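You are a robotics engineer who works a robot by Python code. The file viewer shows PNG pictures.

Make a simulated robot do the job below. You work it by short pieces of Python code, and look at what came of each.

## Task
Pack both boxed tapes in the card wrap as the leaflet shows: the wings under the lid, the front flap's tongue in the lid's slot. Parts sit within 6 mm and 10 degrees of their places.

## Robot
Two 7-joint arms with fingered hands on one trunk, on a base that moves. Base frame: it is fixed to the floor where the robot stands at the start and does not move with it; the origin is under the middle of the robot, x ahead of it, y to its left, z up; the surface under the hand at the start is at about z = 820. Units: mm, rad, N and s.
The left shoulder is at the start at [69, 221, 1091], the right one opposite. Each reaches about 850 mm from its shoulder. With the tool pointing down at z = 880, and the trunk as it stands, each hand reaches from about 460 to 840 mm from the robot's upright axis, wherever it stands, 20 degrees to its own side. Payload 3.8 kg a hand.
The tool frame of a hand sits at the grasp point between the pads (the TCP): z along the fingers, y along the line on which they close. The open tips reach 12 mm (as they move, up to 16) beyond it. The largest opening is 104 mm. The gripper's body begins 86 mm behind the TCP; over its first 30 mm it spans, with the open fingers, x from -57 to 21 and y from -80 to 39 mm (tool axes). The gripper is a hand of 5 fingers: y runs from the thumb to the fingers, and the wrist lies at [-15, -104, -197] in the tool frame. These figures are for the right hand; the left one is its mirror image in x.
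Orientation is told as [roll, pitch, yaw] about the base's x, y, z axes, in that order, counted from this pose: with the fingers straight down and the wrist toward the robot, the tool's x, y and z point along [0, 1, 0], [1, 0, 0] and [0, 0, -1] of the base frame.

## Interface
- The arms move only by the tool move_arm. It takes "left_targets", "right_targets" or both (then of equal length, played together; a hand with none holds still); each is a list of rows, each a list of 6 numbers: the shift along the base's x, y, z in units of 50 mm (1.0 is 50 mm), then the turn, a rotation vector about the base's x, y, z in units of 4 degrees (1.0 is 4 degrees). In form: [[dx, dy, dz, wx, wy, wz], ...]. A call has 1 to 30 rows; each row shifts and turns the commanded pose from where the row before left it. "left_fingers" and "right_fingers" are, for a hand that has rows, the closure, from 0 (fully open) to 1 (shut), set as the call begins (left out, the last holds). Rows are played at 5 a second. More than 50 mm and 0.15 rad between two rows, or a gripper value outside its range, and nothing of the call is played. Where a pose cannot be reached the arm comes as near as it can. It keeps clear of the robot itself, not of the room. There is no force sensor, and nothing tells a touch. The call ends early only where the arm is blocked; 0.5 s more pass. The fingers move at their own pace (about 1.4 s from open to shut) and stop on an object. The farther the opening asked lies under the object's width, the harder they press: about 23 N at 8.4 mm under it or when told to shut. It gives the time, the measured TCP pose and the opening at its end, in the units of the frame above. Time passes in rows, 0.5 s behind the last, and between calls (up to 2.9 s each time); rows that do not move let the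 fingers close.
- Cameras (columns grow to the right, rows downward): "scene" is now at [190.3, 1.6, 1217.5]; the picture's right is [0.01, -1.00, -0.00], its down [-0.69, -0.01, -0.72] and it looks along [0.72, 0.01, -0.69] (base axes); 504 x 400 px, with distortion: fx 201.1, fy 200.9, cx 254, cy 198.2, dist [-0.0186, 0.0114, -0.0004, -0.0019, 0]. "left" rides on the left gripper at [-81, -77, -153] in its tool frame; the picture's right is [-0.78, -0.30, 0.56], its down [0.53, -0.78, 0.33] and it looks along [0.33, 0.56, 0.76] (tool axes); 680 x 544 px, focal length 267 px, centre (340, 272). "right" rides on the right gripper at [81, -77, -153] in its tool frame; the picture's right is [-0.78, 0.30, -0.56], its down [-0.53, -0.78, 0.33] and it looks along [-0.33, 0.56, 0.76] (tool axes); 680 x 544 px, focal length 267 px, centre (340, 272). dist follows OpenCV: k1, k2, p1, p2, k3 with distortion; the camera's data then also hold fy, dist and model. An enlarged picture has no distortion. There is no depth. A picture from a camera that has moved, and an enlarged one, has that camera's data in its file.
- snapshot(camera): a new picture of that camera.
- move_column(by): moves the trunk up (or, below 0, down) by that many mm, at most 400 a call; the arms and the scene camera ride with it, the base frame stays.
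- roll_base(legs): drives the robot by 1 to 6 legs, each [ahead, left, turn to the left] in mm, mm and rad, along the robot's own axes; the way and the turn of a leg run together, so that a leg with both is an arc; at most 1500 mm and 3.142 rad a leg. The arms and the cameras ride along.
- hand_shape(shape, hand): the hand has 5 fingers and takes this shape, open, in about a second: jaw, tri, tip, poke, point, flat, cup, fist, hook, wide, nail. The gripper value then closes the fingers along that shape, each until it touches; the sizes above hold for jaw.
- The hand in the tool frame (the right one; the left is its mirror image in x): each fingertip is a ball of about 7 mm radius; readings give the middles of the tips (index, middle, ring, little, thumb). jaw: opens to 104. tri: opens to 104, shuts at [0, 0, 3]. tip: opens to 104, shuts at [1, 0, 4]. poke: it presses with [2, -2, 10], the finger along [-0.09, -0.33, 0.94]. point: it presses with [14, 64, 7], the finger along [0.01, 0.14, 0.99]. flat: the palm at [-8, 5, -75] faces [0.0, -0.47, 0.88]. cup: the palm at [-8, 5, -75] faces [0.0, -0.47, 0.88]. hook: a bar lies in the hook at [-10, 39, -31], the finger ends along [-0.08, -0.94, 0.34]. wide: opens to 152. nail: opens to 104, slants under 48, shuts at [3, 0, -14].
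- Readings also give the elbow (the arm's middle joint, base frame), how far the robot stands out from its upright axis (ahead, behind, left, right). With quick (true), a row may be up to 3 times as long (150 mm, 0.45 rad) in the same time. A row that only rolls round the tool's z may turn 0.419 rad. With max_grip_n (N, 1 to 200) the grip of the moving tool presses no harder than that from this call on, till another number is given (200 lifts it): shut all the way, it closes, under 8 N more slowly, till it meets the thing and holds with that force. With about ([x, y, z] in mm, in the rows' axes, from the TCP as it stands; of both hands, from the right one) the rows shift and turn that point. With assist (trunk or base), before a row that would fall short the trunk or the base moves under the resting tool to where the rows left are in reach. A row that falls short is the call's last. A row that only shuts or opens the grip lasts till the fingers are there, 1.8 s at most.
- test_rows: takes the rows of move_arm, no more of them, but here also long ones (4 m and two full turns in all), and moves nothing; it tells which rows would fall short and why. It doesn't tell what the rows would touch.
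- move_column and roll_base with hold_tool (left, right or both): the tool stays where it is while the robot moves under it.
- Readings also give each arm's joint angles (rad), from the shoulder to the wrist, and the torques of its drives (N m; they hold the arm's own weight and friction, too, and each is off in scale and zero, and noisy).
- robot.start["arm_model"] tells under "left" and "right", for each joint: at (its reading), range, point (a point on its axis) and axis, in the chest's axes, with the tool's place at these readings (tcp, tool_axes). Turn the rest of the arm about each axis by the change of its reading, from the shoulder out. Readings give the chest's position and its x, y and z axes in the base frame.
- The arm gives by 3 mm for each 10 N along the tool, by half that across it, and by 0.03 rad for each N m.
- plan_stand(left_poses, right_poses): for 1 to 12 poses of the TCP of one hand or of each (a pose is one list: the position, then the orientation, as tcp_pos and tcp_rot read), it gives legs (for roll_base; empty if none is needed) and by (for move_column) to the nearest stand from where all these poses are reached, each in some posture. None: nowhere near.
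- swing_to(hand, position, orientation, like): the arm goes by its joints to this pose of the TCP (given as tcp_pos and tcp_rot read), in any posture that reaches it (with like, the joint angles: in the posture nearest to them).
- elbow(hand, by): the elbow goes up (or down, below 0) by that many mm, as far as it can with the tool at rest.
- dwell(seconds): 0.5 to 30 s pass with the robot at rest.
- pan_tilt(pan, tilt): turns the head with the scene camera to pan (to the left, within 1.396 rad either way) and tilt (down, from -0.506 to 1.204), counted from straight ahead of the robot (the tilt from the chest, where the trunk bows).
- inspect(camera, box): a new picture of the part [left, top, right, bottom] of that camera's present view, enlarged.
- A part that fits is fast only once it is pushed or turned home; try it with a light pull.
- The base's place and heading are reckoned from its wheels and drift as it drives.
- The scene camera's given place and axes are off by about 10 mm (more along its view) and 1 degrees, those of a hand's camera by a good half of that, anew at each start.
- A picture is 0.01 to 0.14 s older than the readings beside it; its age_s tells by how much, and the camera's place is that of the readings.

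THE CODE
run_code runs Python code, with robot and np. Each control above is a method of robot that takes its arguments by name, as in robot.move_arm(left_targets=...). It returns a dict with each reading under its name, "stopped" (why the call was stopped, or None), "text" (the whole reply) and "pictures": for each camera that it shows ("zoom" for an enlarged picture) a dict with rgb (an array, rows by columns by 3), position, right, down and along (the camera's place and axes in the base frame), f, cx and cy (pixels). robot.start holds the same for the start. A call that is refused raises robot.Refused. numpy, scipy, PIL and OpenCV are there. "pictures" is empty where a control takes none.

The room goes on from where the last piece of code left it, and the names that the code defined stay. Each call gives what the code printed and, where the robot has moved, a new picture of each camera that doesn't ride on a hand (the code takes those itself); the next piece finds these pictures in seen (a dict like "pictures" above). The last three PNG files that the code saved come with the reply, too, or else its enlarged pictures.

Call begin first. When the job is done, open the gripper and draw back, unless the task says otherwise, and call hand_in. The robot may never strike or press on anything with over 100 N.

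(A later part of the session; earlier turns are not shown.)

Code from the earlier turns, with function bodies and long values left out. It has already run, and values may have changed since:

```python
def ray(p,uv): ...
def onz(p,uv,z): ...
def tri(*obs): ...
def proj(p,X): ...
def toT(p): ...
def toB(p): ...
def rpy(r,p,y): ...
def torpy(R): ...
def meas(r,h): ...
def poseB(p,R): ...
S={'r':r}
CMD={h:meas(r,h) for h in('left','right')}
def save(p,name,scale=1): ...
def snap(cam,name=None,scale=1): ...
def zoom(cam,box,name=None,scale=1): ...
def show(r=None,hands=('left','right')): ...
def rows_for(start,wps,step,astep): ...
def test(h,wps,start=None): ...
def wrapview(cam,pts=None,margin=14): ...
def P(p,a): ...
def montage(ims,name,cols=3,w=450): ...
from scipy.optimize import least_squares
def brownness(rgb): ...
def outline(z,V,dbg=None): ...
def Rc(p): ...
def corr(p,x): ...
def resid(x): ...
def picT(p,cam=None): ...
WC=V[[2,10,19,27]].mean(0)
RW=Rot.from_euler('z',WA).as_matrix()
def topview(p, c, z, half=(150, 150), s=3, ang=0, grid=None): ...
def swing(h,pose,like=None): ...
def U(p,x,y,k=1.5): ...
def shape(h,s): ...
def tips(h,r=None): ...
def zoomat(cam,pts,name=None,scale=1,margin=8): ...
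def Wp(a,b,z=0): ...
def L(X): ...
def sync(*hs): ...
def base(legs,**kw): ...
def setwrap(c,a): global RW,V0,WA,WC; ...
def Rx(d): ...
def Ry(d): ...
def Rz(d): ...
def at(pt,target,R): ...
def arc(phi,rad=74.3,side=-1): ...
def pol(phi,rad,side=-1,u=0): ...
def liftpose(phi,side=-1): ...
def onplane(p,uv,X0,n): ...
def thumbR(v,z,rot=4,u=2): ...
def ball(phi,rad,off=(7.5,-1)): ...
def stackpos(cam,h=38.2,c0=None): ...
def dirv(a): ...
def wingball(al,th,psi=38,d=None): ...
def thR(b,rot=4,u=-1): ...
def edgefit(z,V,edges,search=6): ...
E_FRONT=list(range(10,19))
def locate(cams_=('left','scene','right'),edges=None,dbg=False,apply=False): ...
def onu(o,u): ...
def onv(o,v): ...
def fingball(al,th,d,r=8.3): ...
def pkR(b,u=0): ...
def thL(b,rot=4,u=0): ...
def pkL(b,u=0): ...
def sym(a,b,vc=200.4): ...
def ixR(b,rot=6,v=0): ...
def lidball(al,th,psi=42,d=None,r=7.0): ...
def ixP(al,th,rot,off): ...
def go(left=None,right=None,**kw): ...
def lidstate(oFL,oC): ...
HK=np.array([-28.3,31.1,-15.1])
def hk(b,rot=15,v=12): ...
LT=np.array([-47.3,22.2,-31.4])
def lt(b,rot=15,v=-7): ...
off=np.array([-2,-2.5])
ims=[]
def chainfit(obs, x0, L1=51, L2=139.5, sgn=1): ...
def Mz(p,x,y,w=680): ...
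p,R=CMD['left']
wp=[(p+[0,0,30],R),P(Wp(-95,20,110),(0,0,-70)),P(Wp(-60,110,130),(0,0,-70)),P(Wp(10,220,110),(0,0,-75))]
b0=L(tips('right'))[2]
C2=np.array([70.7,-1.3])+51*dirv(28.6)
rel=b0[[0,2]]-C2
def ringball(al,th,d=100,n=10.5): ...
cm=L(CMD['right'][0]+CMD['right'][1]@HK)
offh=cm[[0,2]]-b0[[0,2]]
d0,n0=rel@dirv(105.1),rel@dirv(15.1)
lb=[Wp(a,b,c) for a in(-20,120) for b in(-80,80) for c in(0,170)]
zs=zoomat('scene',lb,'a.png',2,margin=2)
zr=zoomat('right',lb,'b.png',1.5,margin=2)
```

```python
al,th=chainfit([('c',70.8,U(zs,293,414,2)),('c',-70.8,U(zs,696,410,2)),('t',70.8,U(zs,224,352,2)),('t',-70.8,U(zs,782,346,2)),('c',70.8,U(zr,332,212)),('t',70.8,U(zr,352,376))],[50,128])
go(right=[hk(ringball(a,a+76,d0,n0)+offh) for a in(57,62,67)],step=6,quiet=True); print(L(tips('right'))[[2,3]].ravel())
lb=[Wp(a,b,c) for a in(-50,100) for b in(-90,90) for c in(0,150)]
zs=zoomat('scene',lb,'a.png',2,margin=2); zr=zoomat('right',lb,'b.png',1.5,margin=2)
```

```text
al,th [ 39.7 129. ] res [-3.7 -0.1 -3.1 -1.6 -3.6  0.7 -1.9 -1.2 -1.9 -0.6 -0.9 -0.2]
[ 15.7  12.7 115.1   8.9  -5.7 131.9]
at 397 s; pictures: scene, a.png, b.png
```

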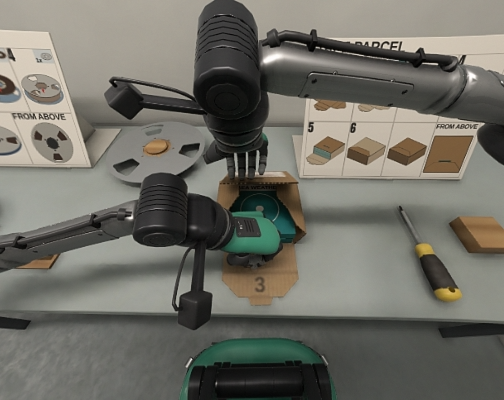

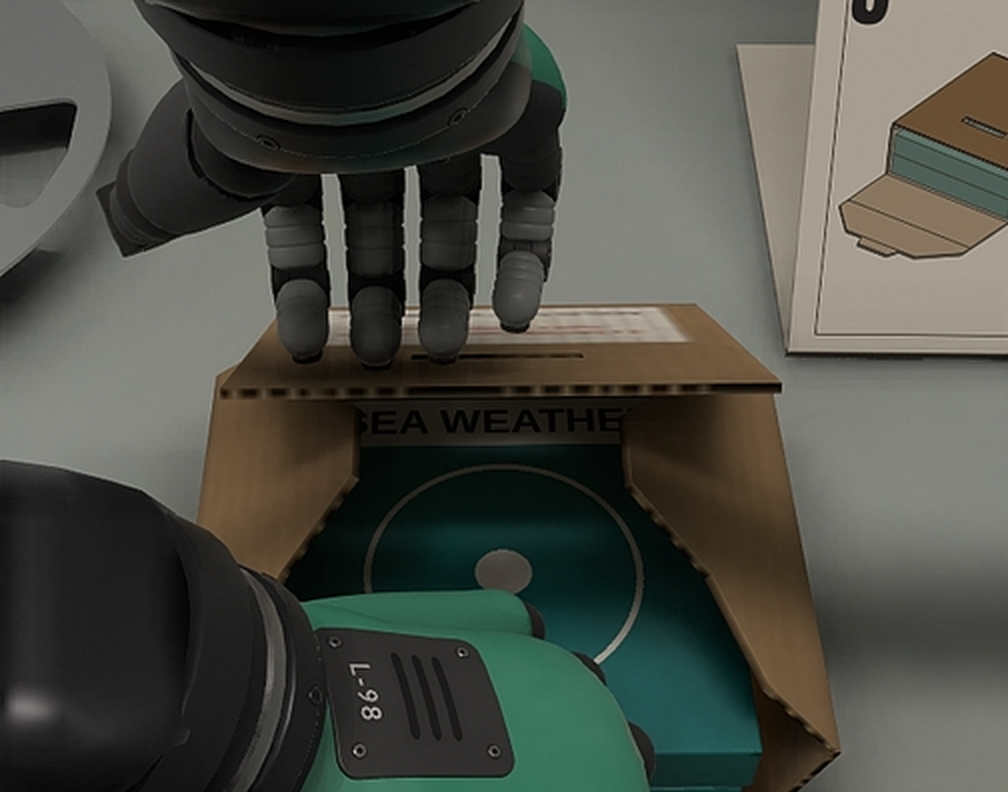

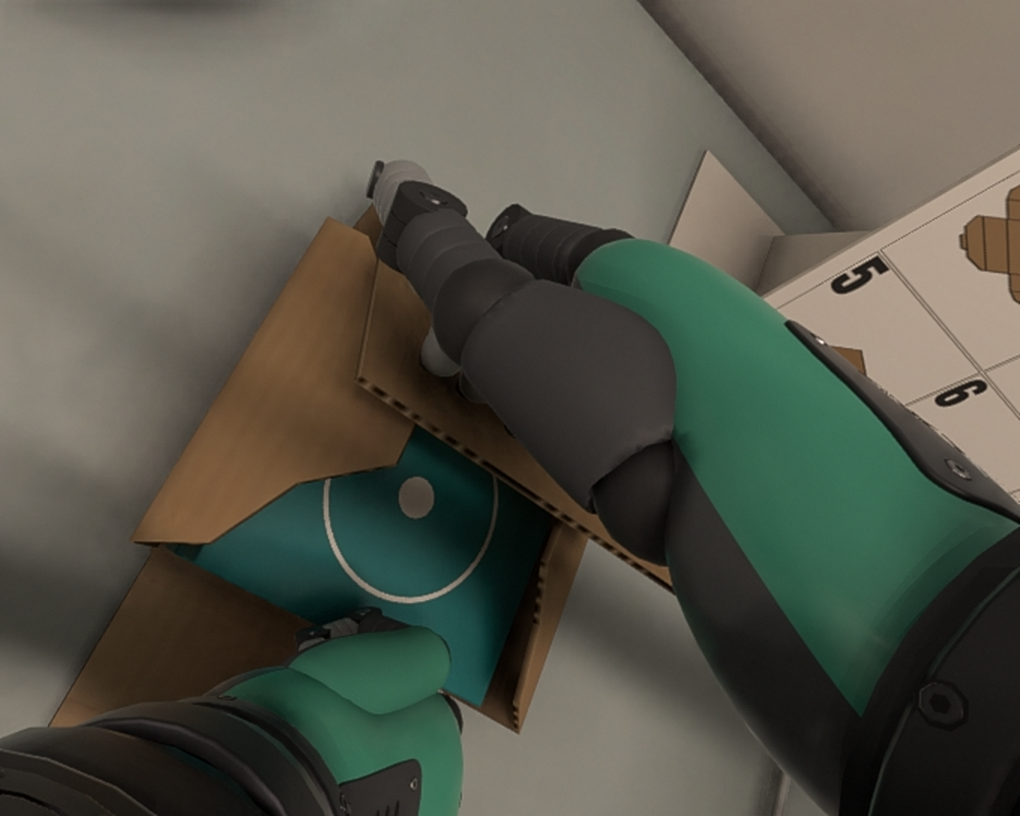

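```python
al,th=chainfit([('c',70.8,U(zs,278,307,2)),('c',-70.8,U(zs,696,305,2)),('t',70.8,U(zs,221,398,2)),('t',-70.8,U(zs,780,392,2)),('t',70.8,U(zr,358,386))],[50,140])
go(right=[hk(np.array(b)+offh) for b in((12,106),(10,98),(8,91))],step=4,quiet=True); print(L(tips('right'))[[1,2]].ravel())
lb=[Wp(a,b,c) for a in(-60,110) for b in(-90,90) for c in(0,110)]
zs=zoomat('scene',lb,'a.png',2,margin=2); zr=zoomat('right',lb,'b.png',1.5,margin=2);zl=snap('left','c.png',1.5)
```

```text
al,th [ 41.3 144.1] res [-0.1  2.9 -2.9  0.3 -3.7  0.3 -0.8 -1.7 -1.9  0.1]
[11.9 29.3 87.8  6.8 11.4 93.3]
at 399 s; pictures: scene, a.png, b.png, c.png
```

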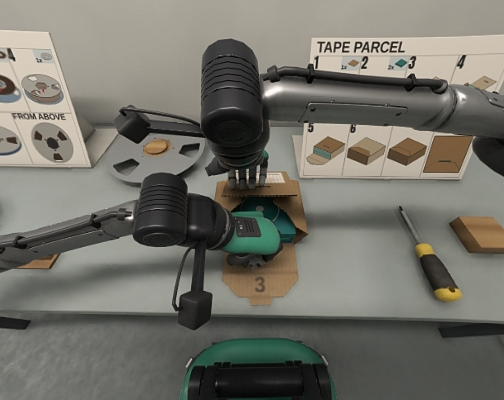

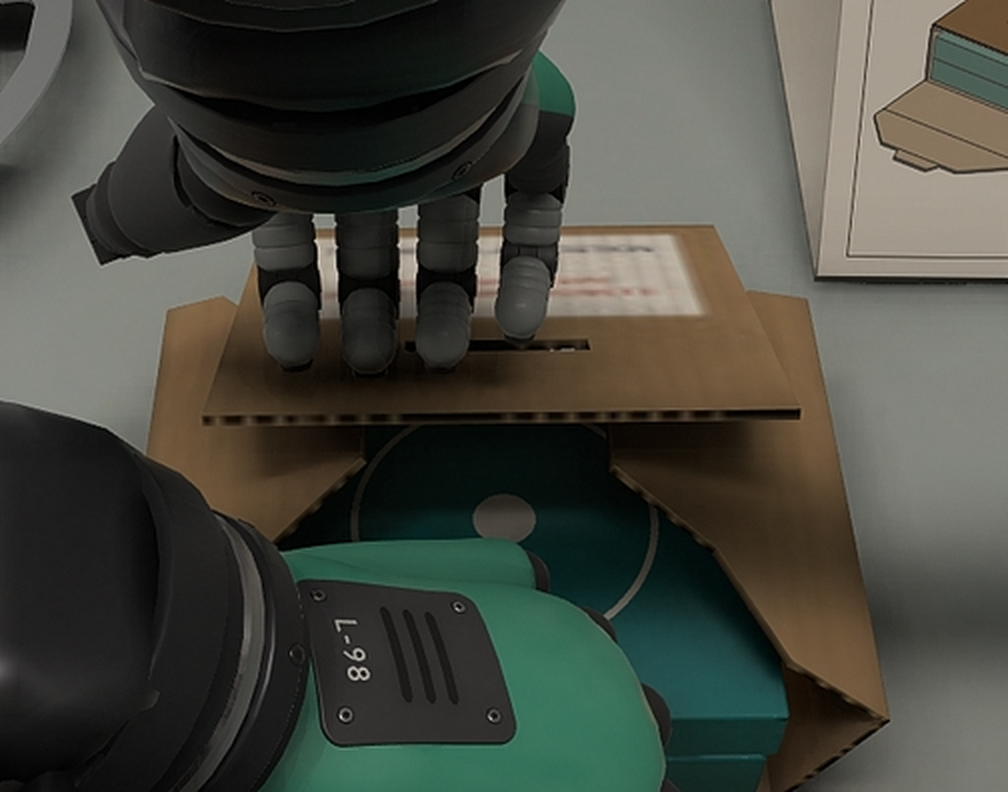

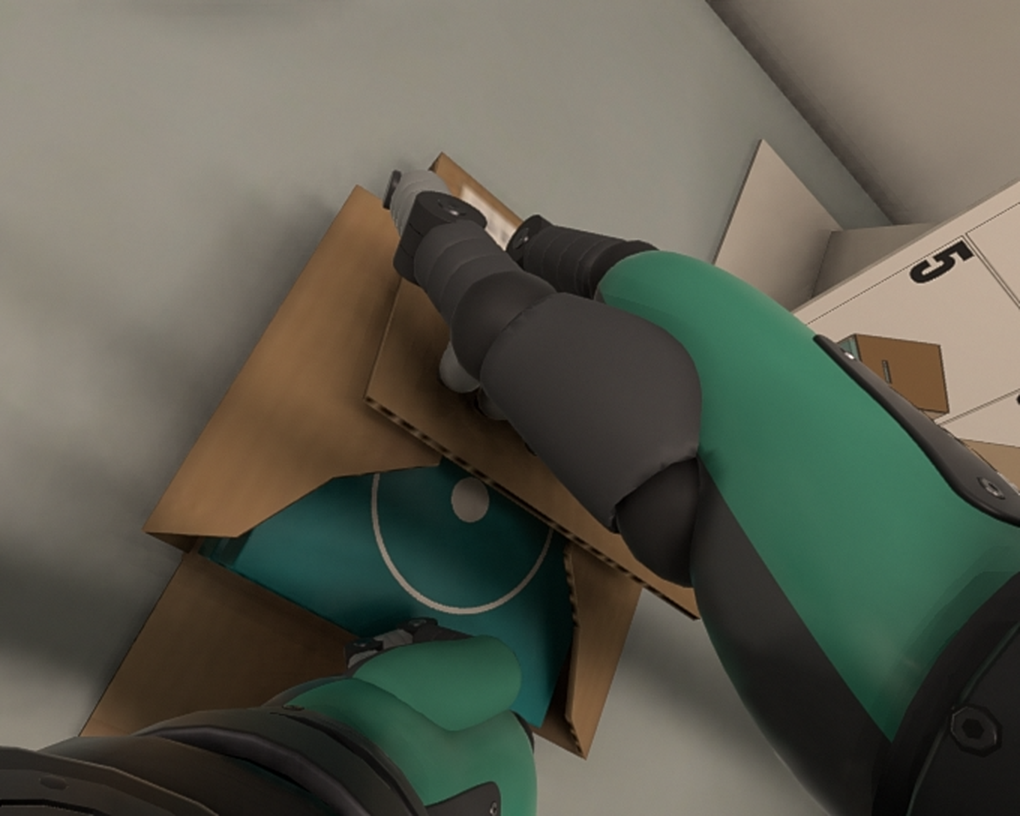

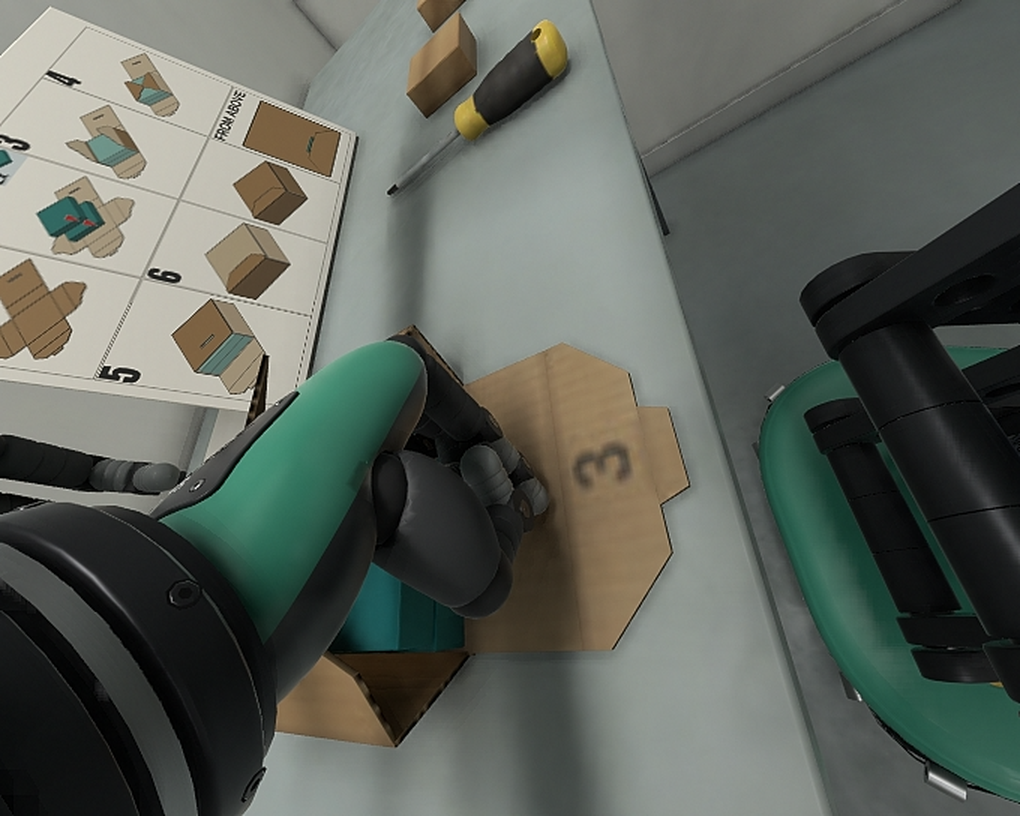

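```python
al,th=chainfit([('c',70.8,U(zs,258,229,2)),('c',-70.8,U(zs,713,227,2)),('t',70.8,U(zs,204,424,2)),('t',-70.8,U(zs,800,417,2)),('t',70.8,U(zr,365,403))],[45,155])
go(right=[hk(np.array(b)+offh) for b in((10,98),(14,108),(25,120),(48,126),(80,126),(105,122))],step=6,quiet=True); print(L(tips('right'))[[1,2]].ravel())
go(right=[hk((140,150)),hk((150,200))],step=15,quiet=True)
lb=[Wp(a,b,c) for a in(-20,120) for b in(-90,90) for c in(0,160)]
zs=zoomat('scene',lb,'a.png',2,margin=2); zr=zoomat('right',lb,'b.png',1.5,margin=2)
```

```text
al,th [ 37.6 153.9] res [-0.6  2.7 -2.6 -0.2 -4.2  0.9 -1.5 -1.  -0.3  0.3]
[108.3  30.9 115.2 104.   12.7 122.3]
at 406 s; pictures: scene, a.png, b.png
```

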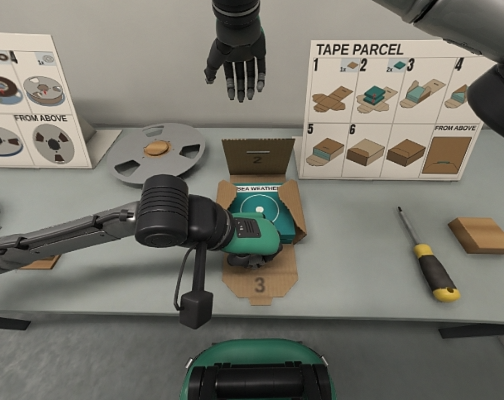

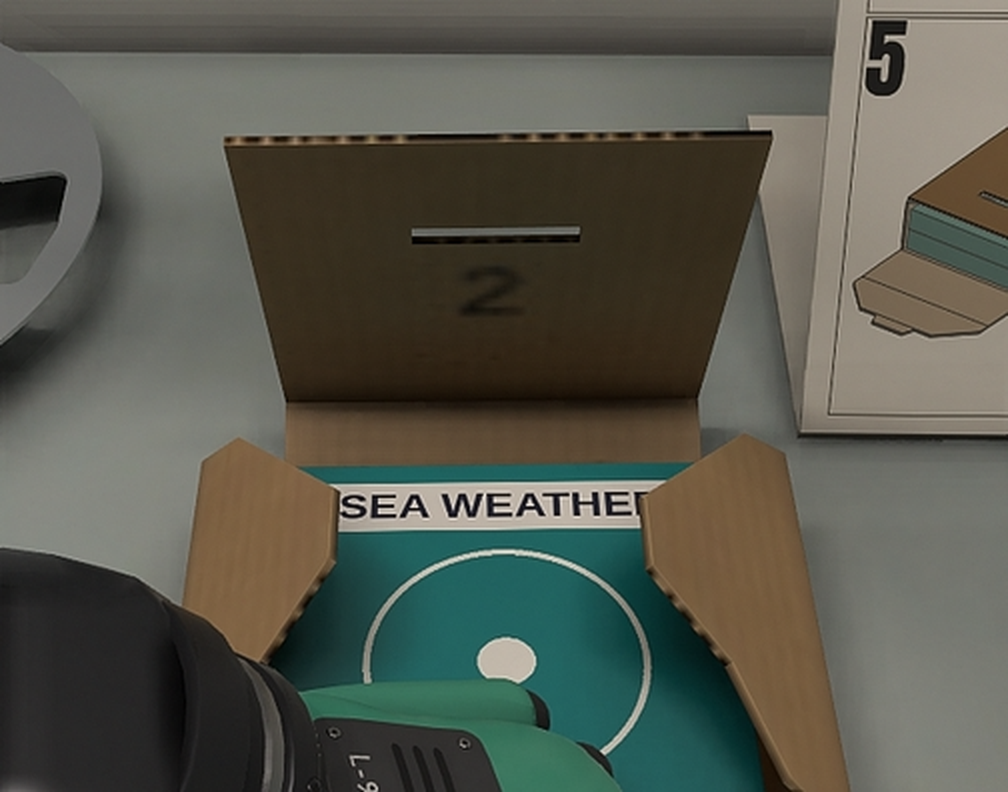

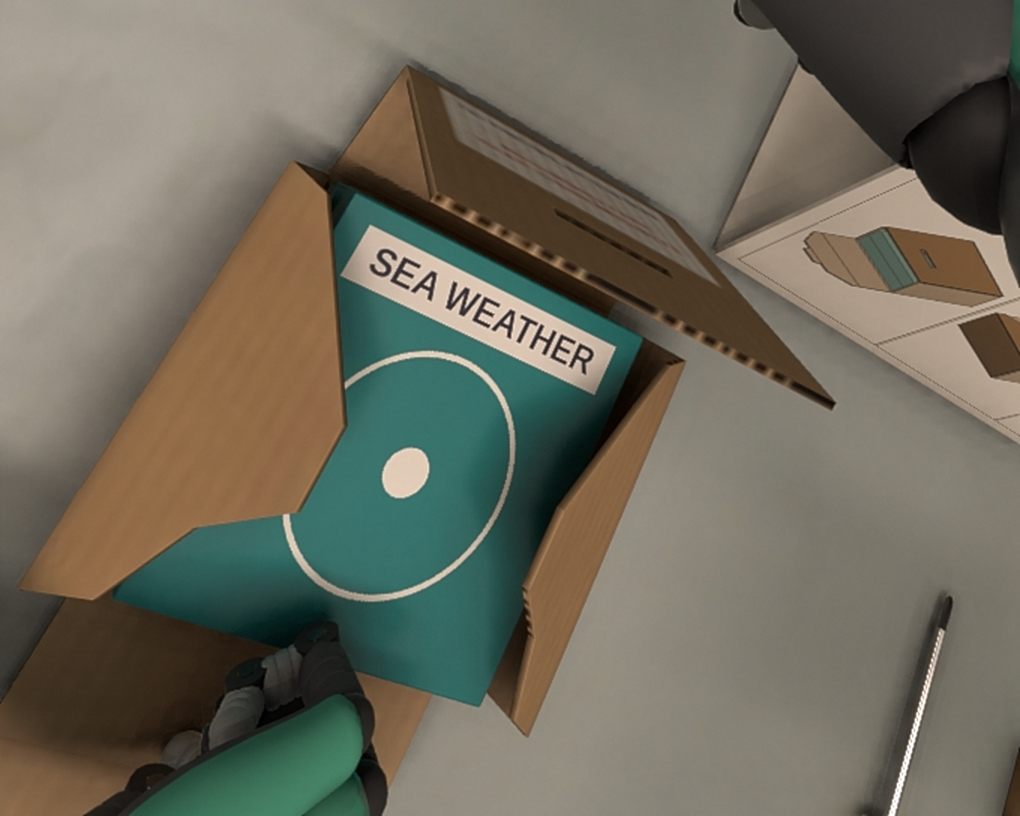

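```python
al,th=chainfit([('c',70.8,U(zs,287,402,2)),('c',-70.8,U(zs,698,399,2)),('t',70.8,U(zs,224,145,2)),('t',-70.8,U(zs,772,139,2)),('t',70.8,U(zr,430,201)),('t',-70.8,U(zr,833,409))],[20,107])
p,R=CMD['left']; go(left=[(p+[0,0,25],R),(p+[8,0,90],R)],step=10)
go(right=hk((140,230)),step=15,quiet=True)
base([[-90,0,0]])
r=robot.pan_tilt(pan=0,tilt=0.64); S['r']=r
locate(('scene','left','right'),edges=E_FRONT,apply=True,dbg=True)
```

```text
al,th [ 23.4 106.6] res [-3.7  0.1 -2.9 -2.  -4.5  0.1 -2.7 -1.6 -1.9  0.  -1.4 -1.1]
left p [501.6 216.1 916.7] rpy [  0.    0.1 -74.7] w 0.2 poke err [ 0.5  1.2 -3. ] rot err [ 0.1  0.  -0.2] q [1.26, 0.775, -1.019, 2.429, 1.319, -1.321, 0.208]
base [ 82.5 213.4] 0.46 None [623.0, 356.0, 468.0, 354.0]
wrap [601.9 214.9 823.6] 0.25 med 0.23 [7, 8, 9] maxcorr 1.9
at 412 s; pictures: scene, a.png
```

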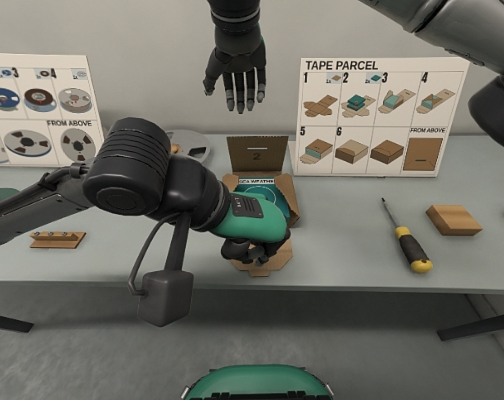

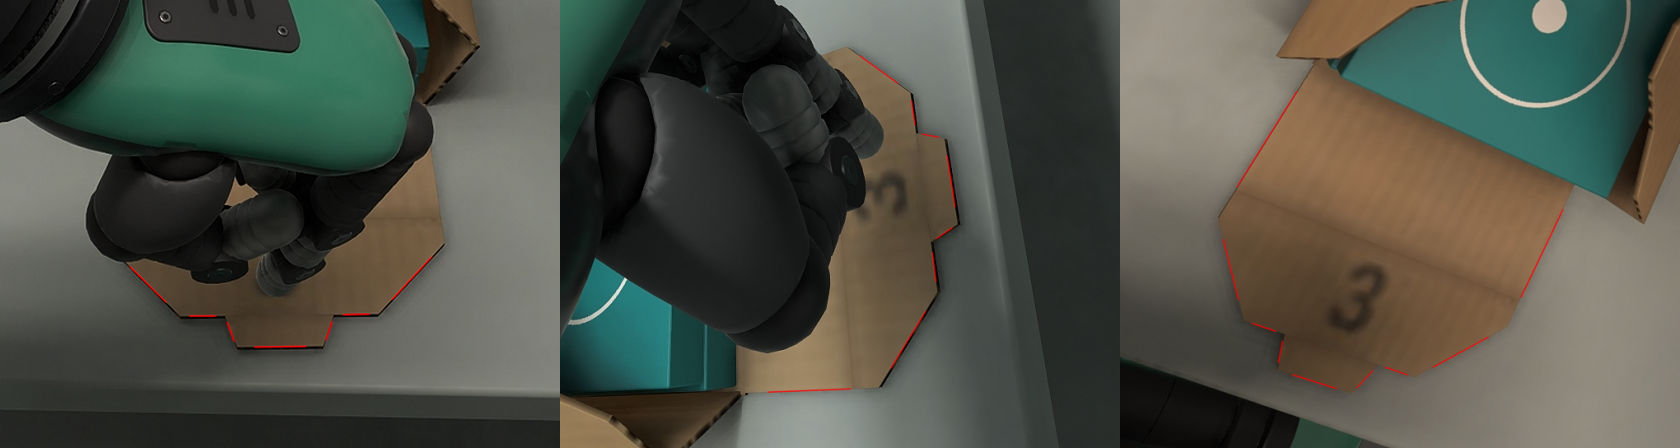

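```python
PK_L=np.array(S['r']['left_fingertips'][0]); print(PK_L)
Rl=RW@rpy(0,0,-88)
go(left=[at(PK_L,Wp(-148,0,50),Rl),at(PK_L,Wp(-148,0,12),Rl)],step=12,pad=1); e=L(tips('left'))[0]; print(e)
go(left=at(PK_L,Wp(-148,0,12-(e[2]-3.5)),Rl),step=3,pad=1); print(L(tips('left'))[0])
wp=[hk((150,190),22,-15),hk((150,60),22,-15),hk((142,17),22,-15)]
print(test('right',wp))
go(right=wp[:2],step=15); sync('right'); go(right=wp[2],step=6,pad=1); print(L(tips('right')))
lb=[Wp(a,b,c) for a in(60,170) for b in(-90,90) for c in(0,100)]
zr=zoomat('right',lb,'b.png',1.5,margin=2)
```

```text
[-2.  -0.6  3.3]
left p [454.5 213.3 839.4] rpy [  0.2   0.2 -87.6] w 0.2 poke err [-1.4 -0.5  0.5] rot err [ 0.2 -0.2  0.1] q [1.14, 0.744, -1.108, 2.18, 1.356, -1.199, -0.269]
[-149.3   -0.4   12.5]
left p [455.3 212.6 832. ] rpy [  0.1  -0.1 -87.7] w 0.2 poke err [-0.6 -1.2  2.2] rot err [-0.1 -0.1  0. ] q [1.126, 0.744, -1.115, 2.175, 1.344, -1.185, -0.279]
[-149.4    0.1    6.8]
every row is in reach
right fingertips at the last pose, as now bent (base frame): [[875.0, 426.0, 841.0], [872.0, 408.0, 834.0], [864.0, 391.0, 842.0], [856.0, 374.0, 859.0], [907.0, 460.0, 860.0]]
right p [715.1 229.7 881.7] rpy [-0.2 22.1  0.4] w 39.8 hook err [-2.2  0.9  0.5] rot err [-0.2  0.1  0.2] q [1.71, 0.105, -1.407, 0.929, 1.236, -1.478, 0.813]
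right p [709.6 228.  839.4] rpy [-0.2 21.9 -0.2] w 39.8 hook err [ 0.3 -0.7  1.2] rot err [-0.2 -0.1 -0.4] q [1.658, 0.131, -1.461, 0.974, 1.222, -1.412, 0.862]
[[145.1  20.6  18.5]
 [145.7   2.7  11. ]
 [142.3 -15.5  18.6]
 [137.5 -34.   36. ]
 [168.4  61.7  37. ]]
at 422 s; pictures: scene, b.png
```

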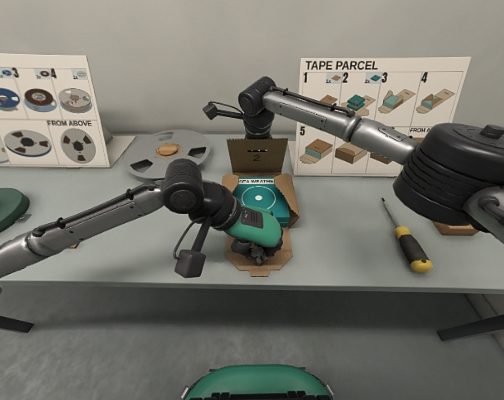

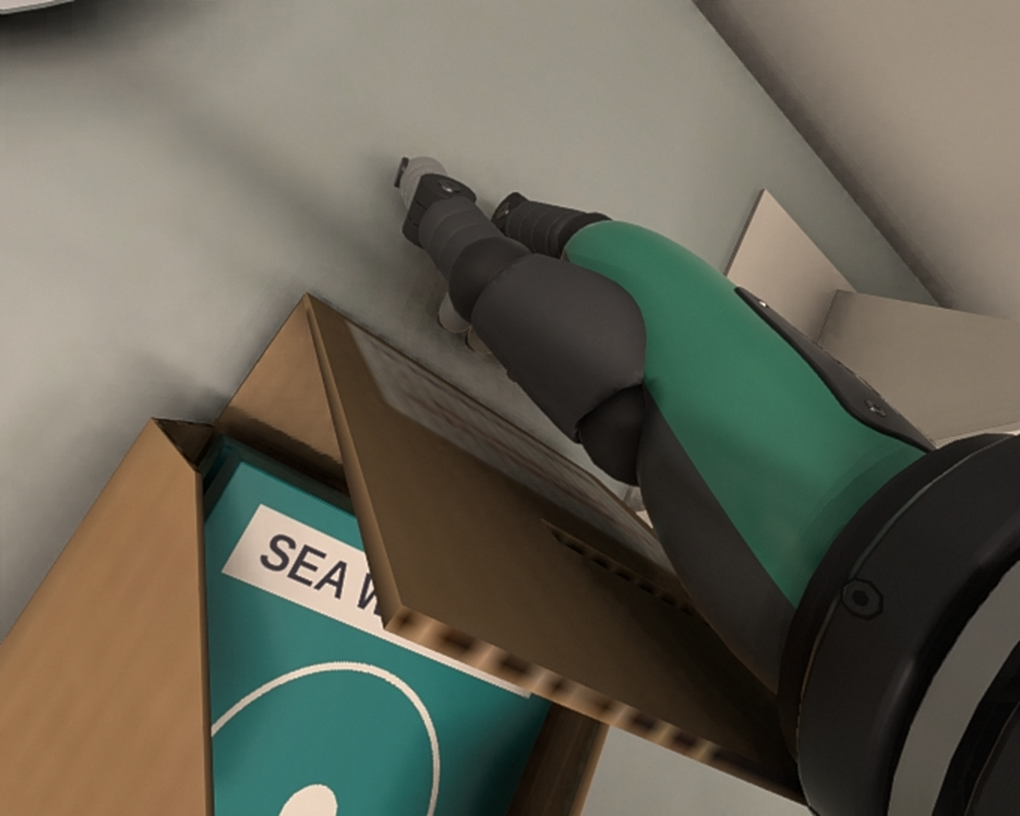

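```python
def hk2(b): return hk(np.array(b)+[0,-1],22,-15)
go(right=[hk2(b) for b in((130,14.5),(124,14.5),(121.5,19),(118.5,23.5),(114,28.5),(109,32.5))],step=4,quiet=True); print(L(tips('right'))[[1,2,3]].ravel())
lb=[Wp(a,b,c) for a in(-70,120) for b in(-90,90) for c in(0,130)]
ims=[zoomat('scene',lb,margin=2),zoomat('right',lb,margin=2)]
go(right=[hk2(b) for b in((103,34.5),(97,36),(92,38))],step=4,quiet=True); print(L(tips('right'))[[1,2,3]].ravel())
ims+=[zoomat('scene',lb,margin=2),zoomat('right',lb,margin=2)]
montage(ims,'a.png',cols=2,w=680); locate(('scene','left'),edges=E_FRONT)
```

```text
[115.2   2.6  24.4 112.4 -15.5  32.1 106.9 -34.3  49.3]
[ 98.1   2.3  32.5  95.  -15.6  40.3  89.9 -34.5  57.4]
wrap [602.5 214.4 823.2] 0.32 med 0.2 [9, 8] maxcorr 0.9
at 427 s; pictures: scene, a.png
```

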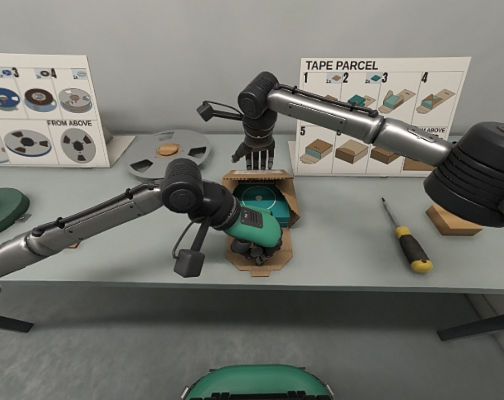

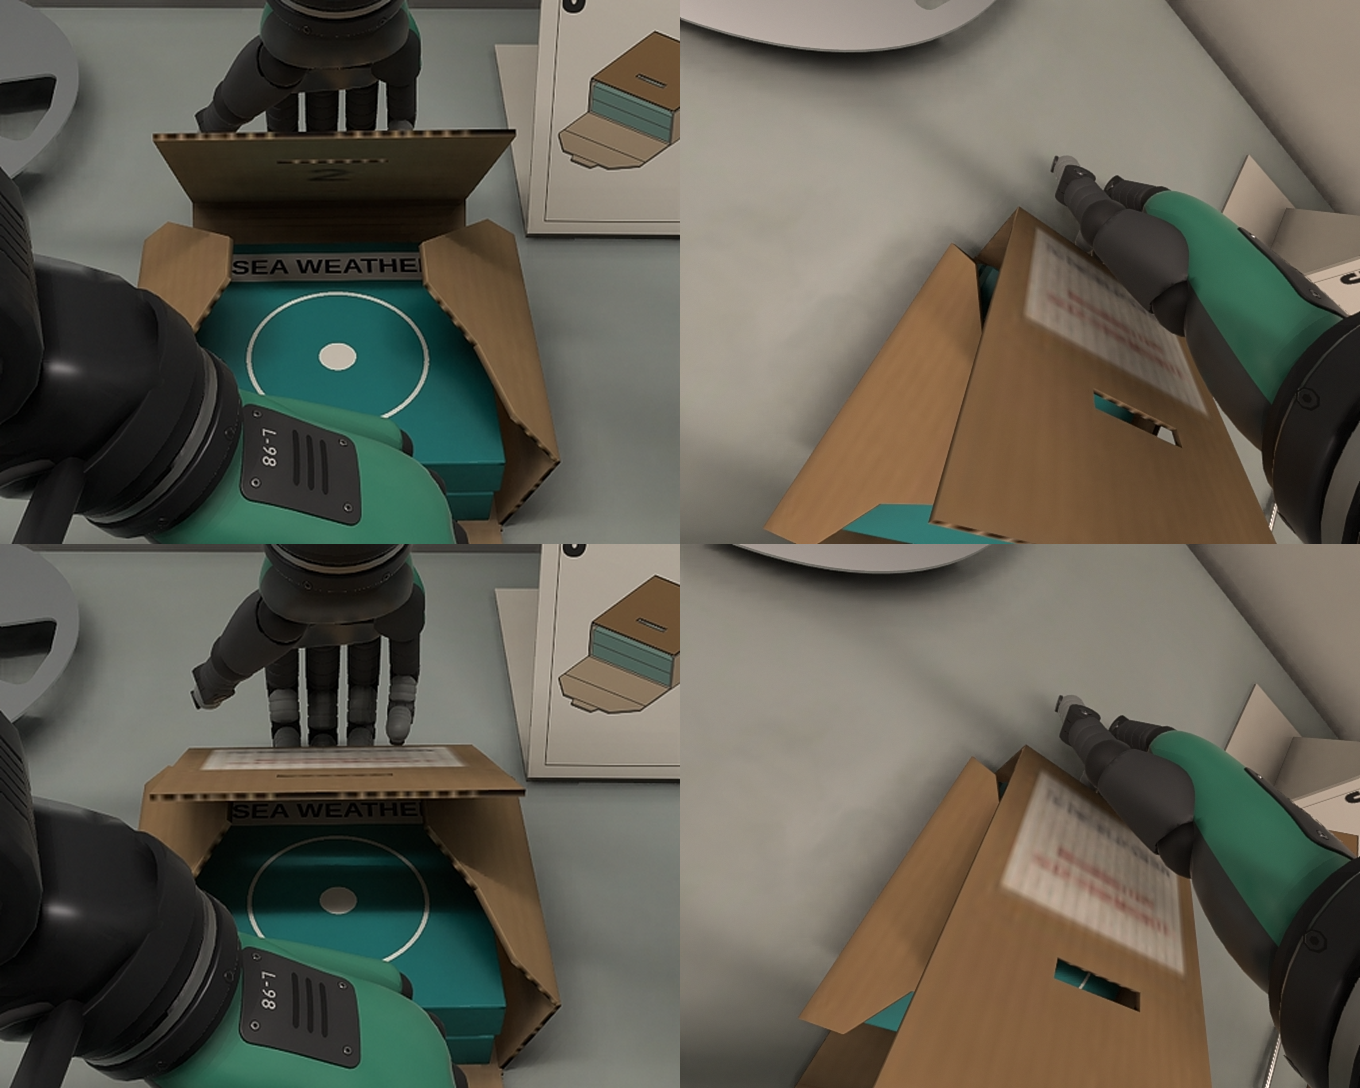

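```python
p,R=CMD['left']
Rl=RW@rpy(0,0,-20)
wp=[(p+[0,0,30],R),at(PK_L,Wp(-130,0,140),RW@rpy(0,0,-50)),at(PK_L,Wp(-60,0,145),Rl)]
print(test('left',wp+[at(PK_L,Wp(-50,0,55),Rl)]))
go(left=wp,step=15,astep=0.1); sync('left')
locate(('scene','left'),edges=E_FRONT,apply=True)
lb=[Wp(a,b,c) for a in(-70,100) for b in(-90,90) for c in(0,130)]
zs=zoomat('scene',lb,'a.png',2,margin=2); zl=zoomat('left',lb,'b.png',1.5,margin=2)
```

```text
every row is in reach
left fingertips at the last pose, as now bent (base frame): [[683.0, 450.0, 879.0], [685.0, 462.0, 929.0], [692.0, 477.0, 937.0], [697.0, 488.0, 944.0], [678.0, 449.0, 923.0]]
left p [543.3 216.6 972.2] rpy [  0.    0.2 -19.8] w 0.2 poke err [0.2 0.2 0.3] rot err [ 0.1  0.2 -0.1] q [1.492, 0.525, -1.063, 2.135, 0.953, -1.703, 1.014]
numpy/_core/fromnumeric.py:3860: RuntimeWarning: Mean of empty slice.
  return _methods._mean(a, axis=axis, dtype=dtype,
numpy/_core/_methods.py:144: RuntimeWarning: invalid value encountered in scalar divide
  ret = ret.dtype.type(ret / rcount)
wrap [1081.7  204.6  823.4] -1.15 med nan [0, 0] maxcorr 0.0
at 431 s; pictures: scene, a.png, b.png
```

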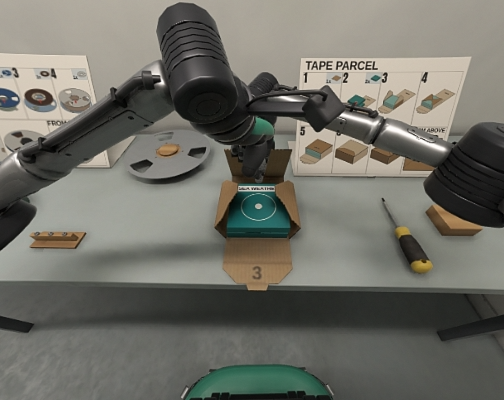

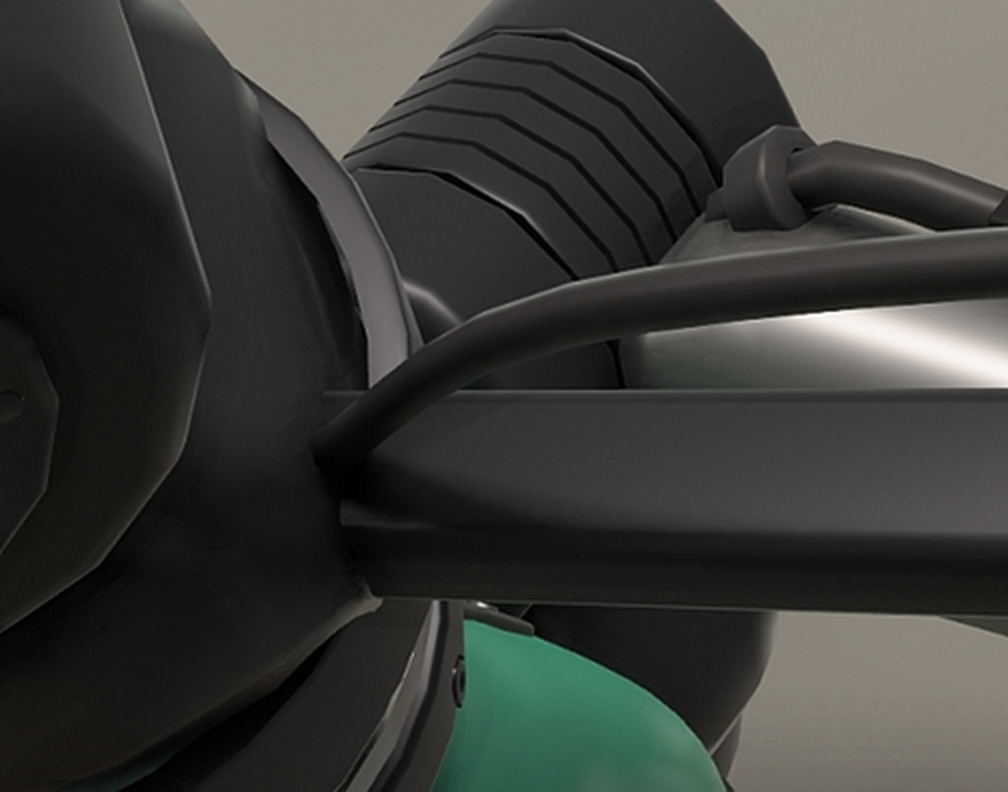

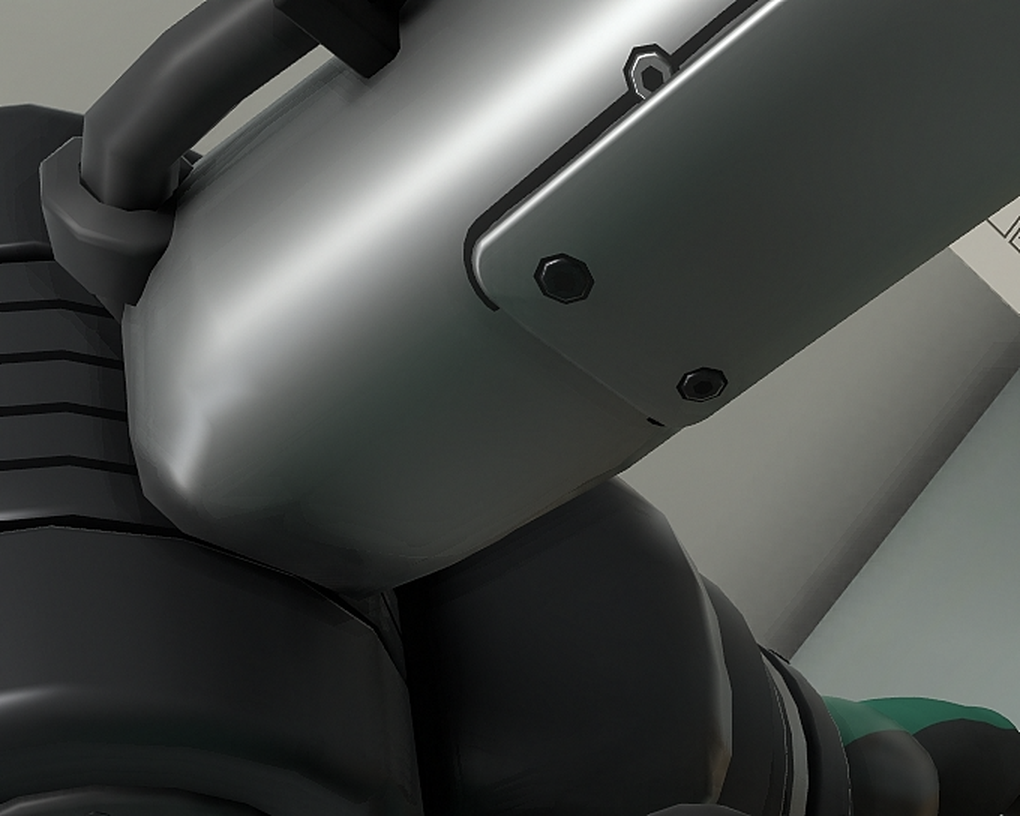

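```python
ps=snap('scene')
A=onz(ps,(247.5,289.5),823.3);B_=onz(ps,(267.5,289.5),823.3); print(A,B_)
c=(A+B_)/2+[179.7,0,0]; setwrap([c[0],c[1],823.3],np.radians(0.3)); print(WC)
_locate=locate
def locate(cams_=('left','scene','right'),edges=None,dbg=False,apply=False):
    c,a=_locate(cams_,edges,dbg,False)
    if apply:
        if np.linalg.norm(c-WC)<20 and S['nres']>=8: setwrap(c,a)
        else: print('NOT APPLIED')
    return c,a
locate(('scene','left'),edges=E_FRONT,apply=True,dbg=True)
lb=[Wp(a,b,c) for a in(-70,120) for b in(-90,90) for c in(0,150)]
zs=zoomat('scene',lb,'b.png',2,margin=2); zr=zoomat('right',lb,'c.png',1.5,margin=2)
```

```text
[398.4 237.4 823.3] [398.1 199.9 823.3]
[577.9 218.7 823.3]
wrap [576.4 215.4 823. ] -1.11 med 0.27 [6, 6] maxcorr 1.2
at 431 s; pictures: a.png, b.png, c.png
```

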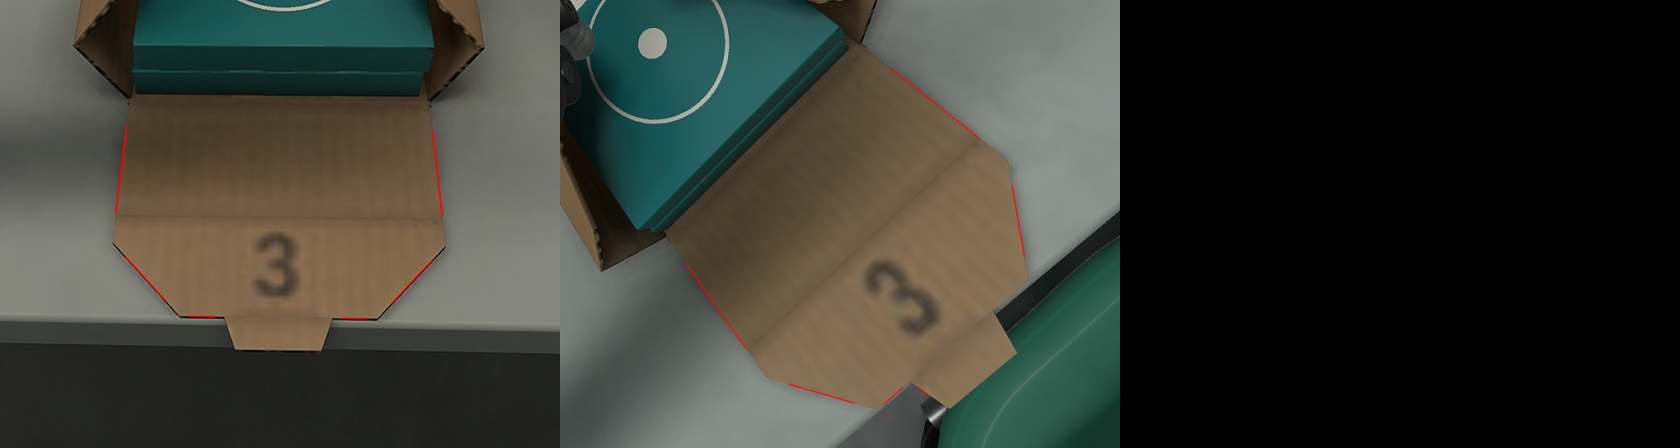

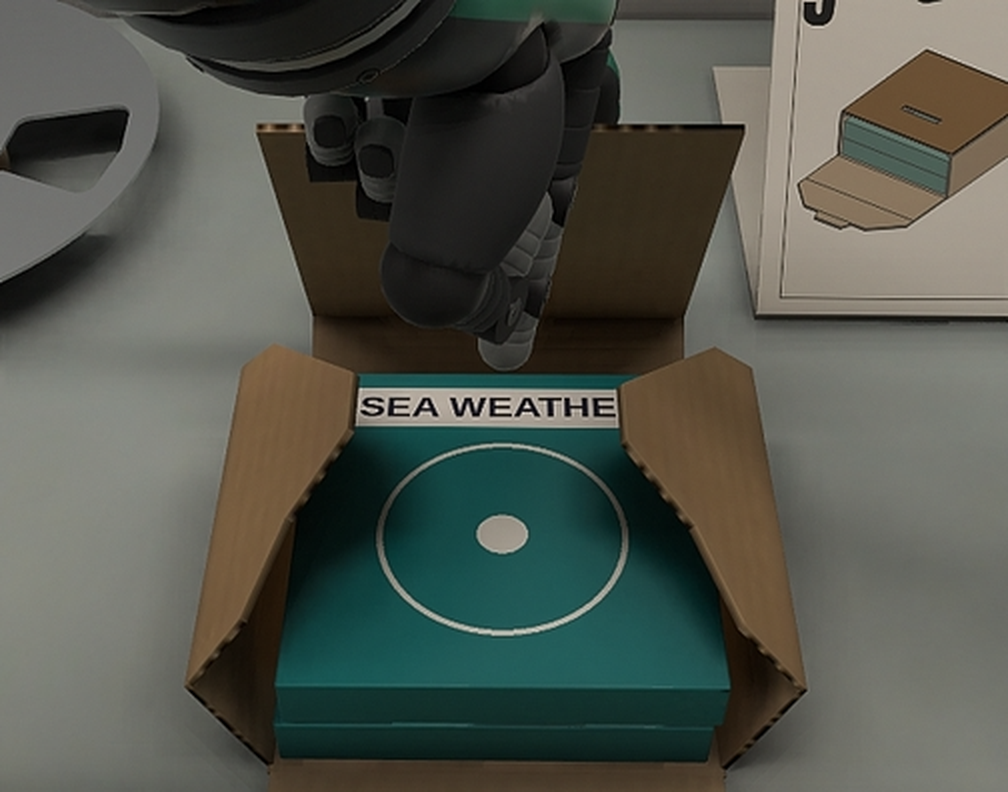

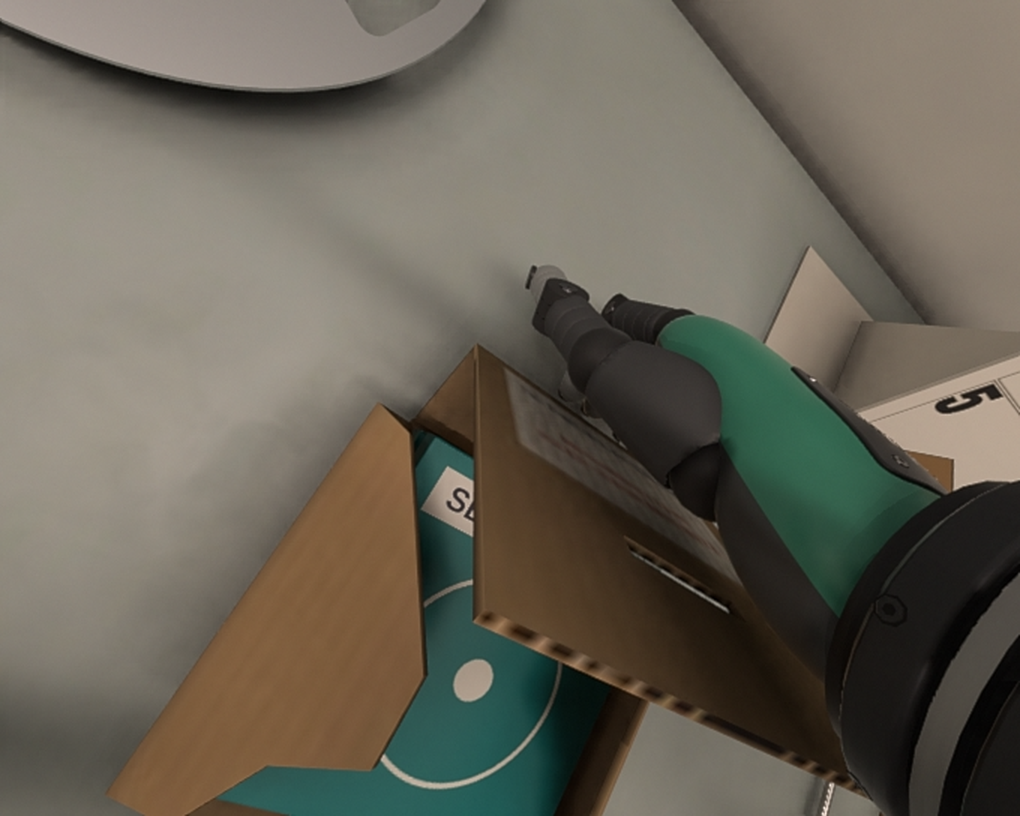

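```python
al,th=chainfit([('c',70.8,U(zs,313,316,2)),('c',-70.8,U(zs,683,318,2)),('t',70.8,U(zs,257,134,2)),('t',-70.8,U(zs,744,135,2)),('t',70.8,U(zr,473,623))],[35,117])
Rl=RW@rpy(0,0,-88)
wp=[at(PK_L,Wp(-120,0,130),RW@rpy(0,0,-50)),at(PK_L,Wp(-143,0,60),Rl),at(PK_L,Wp(-143,0,12),Rl)]
print(test('left',wp))
go(left=wp,step=15,astep=0.1,pad=1); e=L(tips('left'))[0]; print(e)
go(left=at(PK_L,Wp(-143,0,12-(e[2]-3.0)),Rl),step=3,pad=1); print(L(tips('left'))[0])
print(L(tips('right'))[[1,2,3]].ravel(), L(CMD['right'][0]+CMD['right'][1]@HK))
```

```text
al,th [ 36.9 116.9] res [ 0.5  0.6  0.8  0.1 -0.3  1.4  1.1  1.1  2.   0.5]
every row is in reach
left fingertips at the last pose, as now bent (base frame): [[568.0, 482.0, 835.0], [579.0, 483.0, 885.0], [596.0, 482.0, 893.0], [608.0, 482.0, 900.0], [565.0, 485.0, 879.0]]
left p [433.3 217.4 838.6] rpy [  0.2  -0.1 -88.9] w 0.2 poke err [-2.1 -0.2  0.3] rot err [-0.1 -0.2  0.2] q [1.127, 0.785, -1.121, 2.255, 1.349, -1.185, -0.255]
[-145.1   -1.    12.3]
left p [433.1 215.3 832.2] rpy [  0.3  -0.3 -89. ] w 0.2 poke err [-2.3 -2.3  3.2] rot err [-0.3 -0.3  0.1] q [1.115, 0.785, -1.127, 2.25, 1.337, -1.173, -0.264]
[-146.3   -1.3    7.1]
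[121.3   3.9  31.8 118.6 -14.1  39.6 114.  -33.1  56.7] [117.8 -12.8  37.5]
at 436 s; pictures: scene
```

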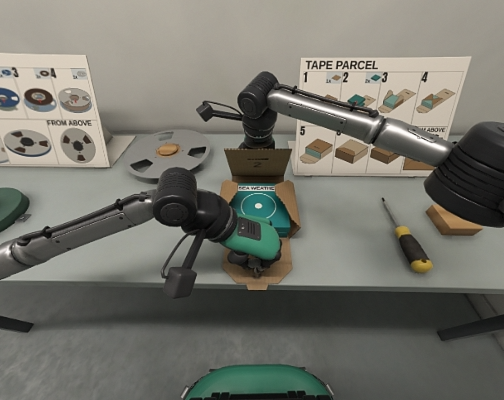

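```python
go(right=[hk2(b) for b in((124,34),(124,25),(118,24.5),(114,28.5),(109,32.5),(103,34.5),(97,36),(91,37),(85,38))],step=4,quiet=True); print(L(tips('right'))[[1,2,3]].ravel())
lb=[Wp(a,b,c) for a in(-70,100) for b in(-90,90) for c in(0,110)]
ims=[zoomat('scene',lb,margin=2),zoomat('right',lb,margin=2)]
go(right=[hk2(b) for b in((81,38),(78,38))],step=3,quiet=True,pad=2); print(L(tips('right'))[[1,2,3]].ravel())
ims+=[zoomat('scene',lb,margin=2),zoomat('right',lb,margin=2)]
montage(ims,'a.png',cols=2,w=680); locate(('scene','left'),edges=E_FRONT)
```

```text
[ 90.9   4.   32.9  88.5 -14.7  40.2  82.9 -32.9  57.9]
[ 85.1   4.7  34.2  82.8 -14.2  41.7  78.6 -32.6  59.4]
wrap [575.3 214.9 823.2] -1.0 med 0.19 [6, 5] maxcorr 1.0
at 442 s; pictures: scene, a.png
```

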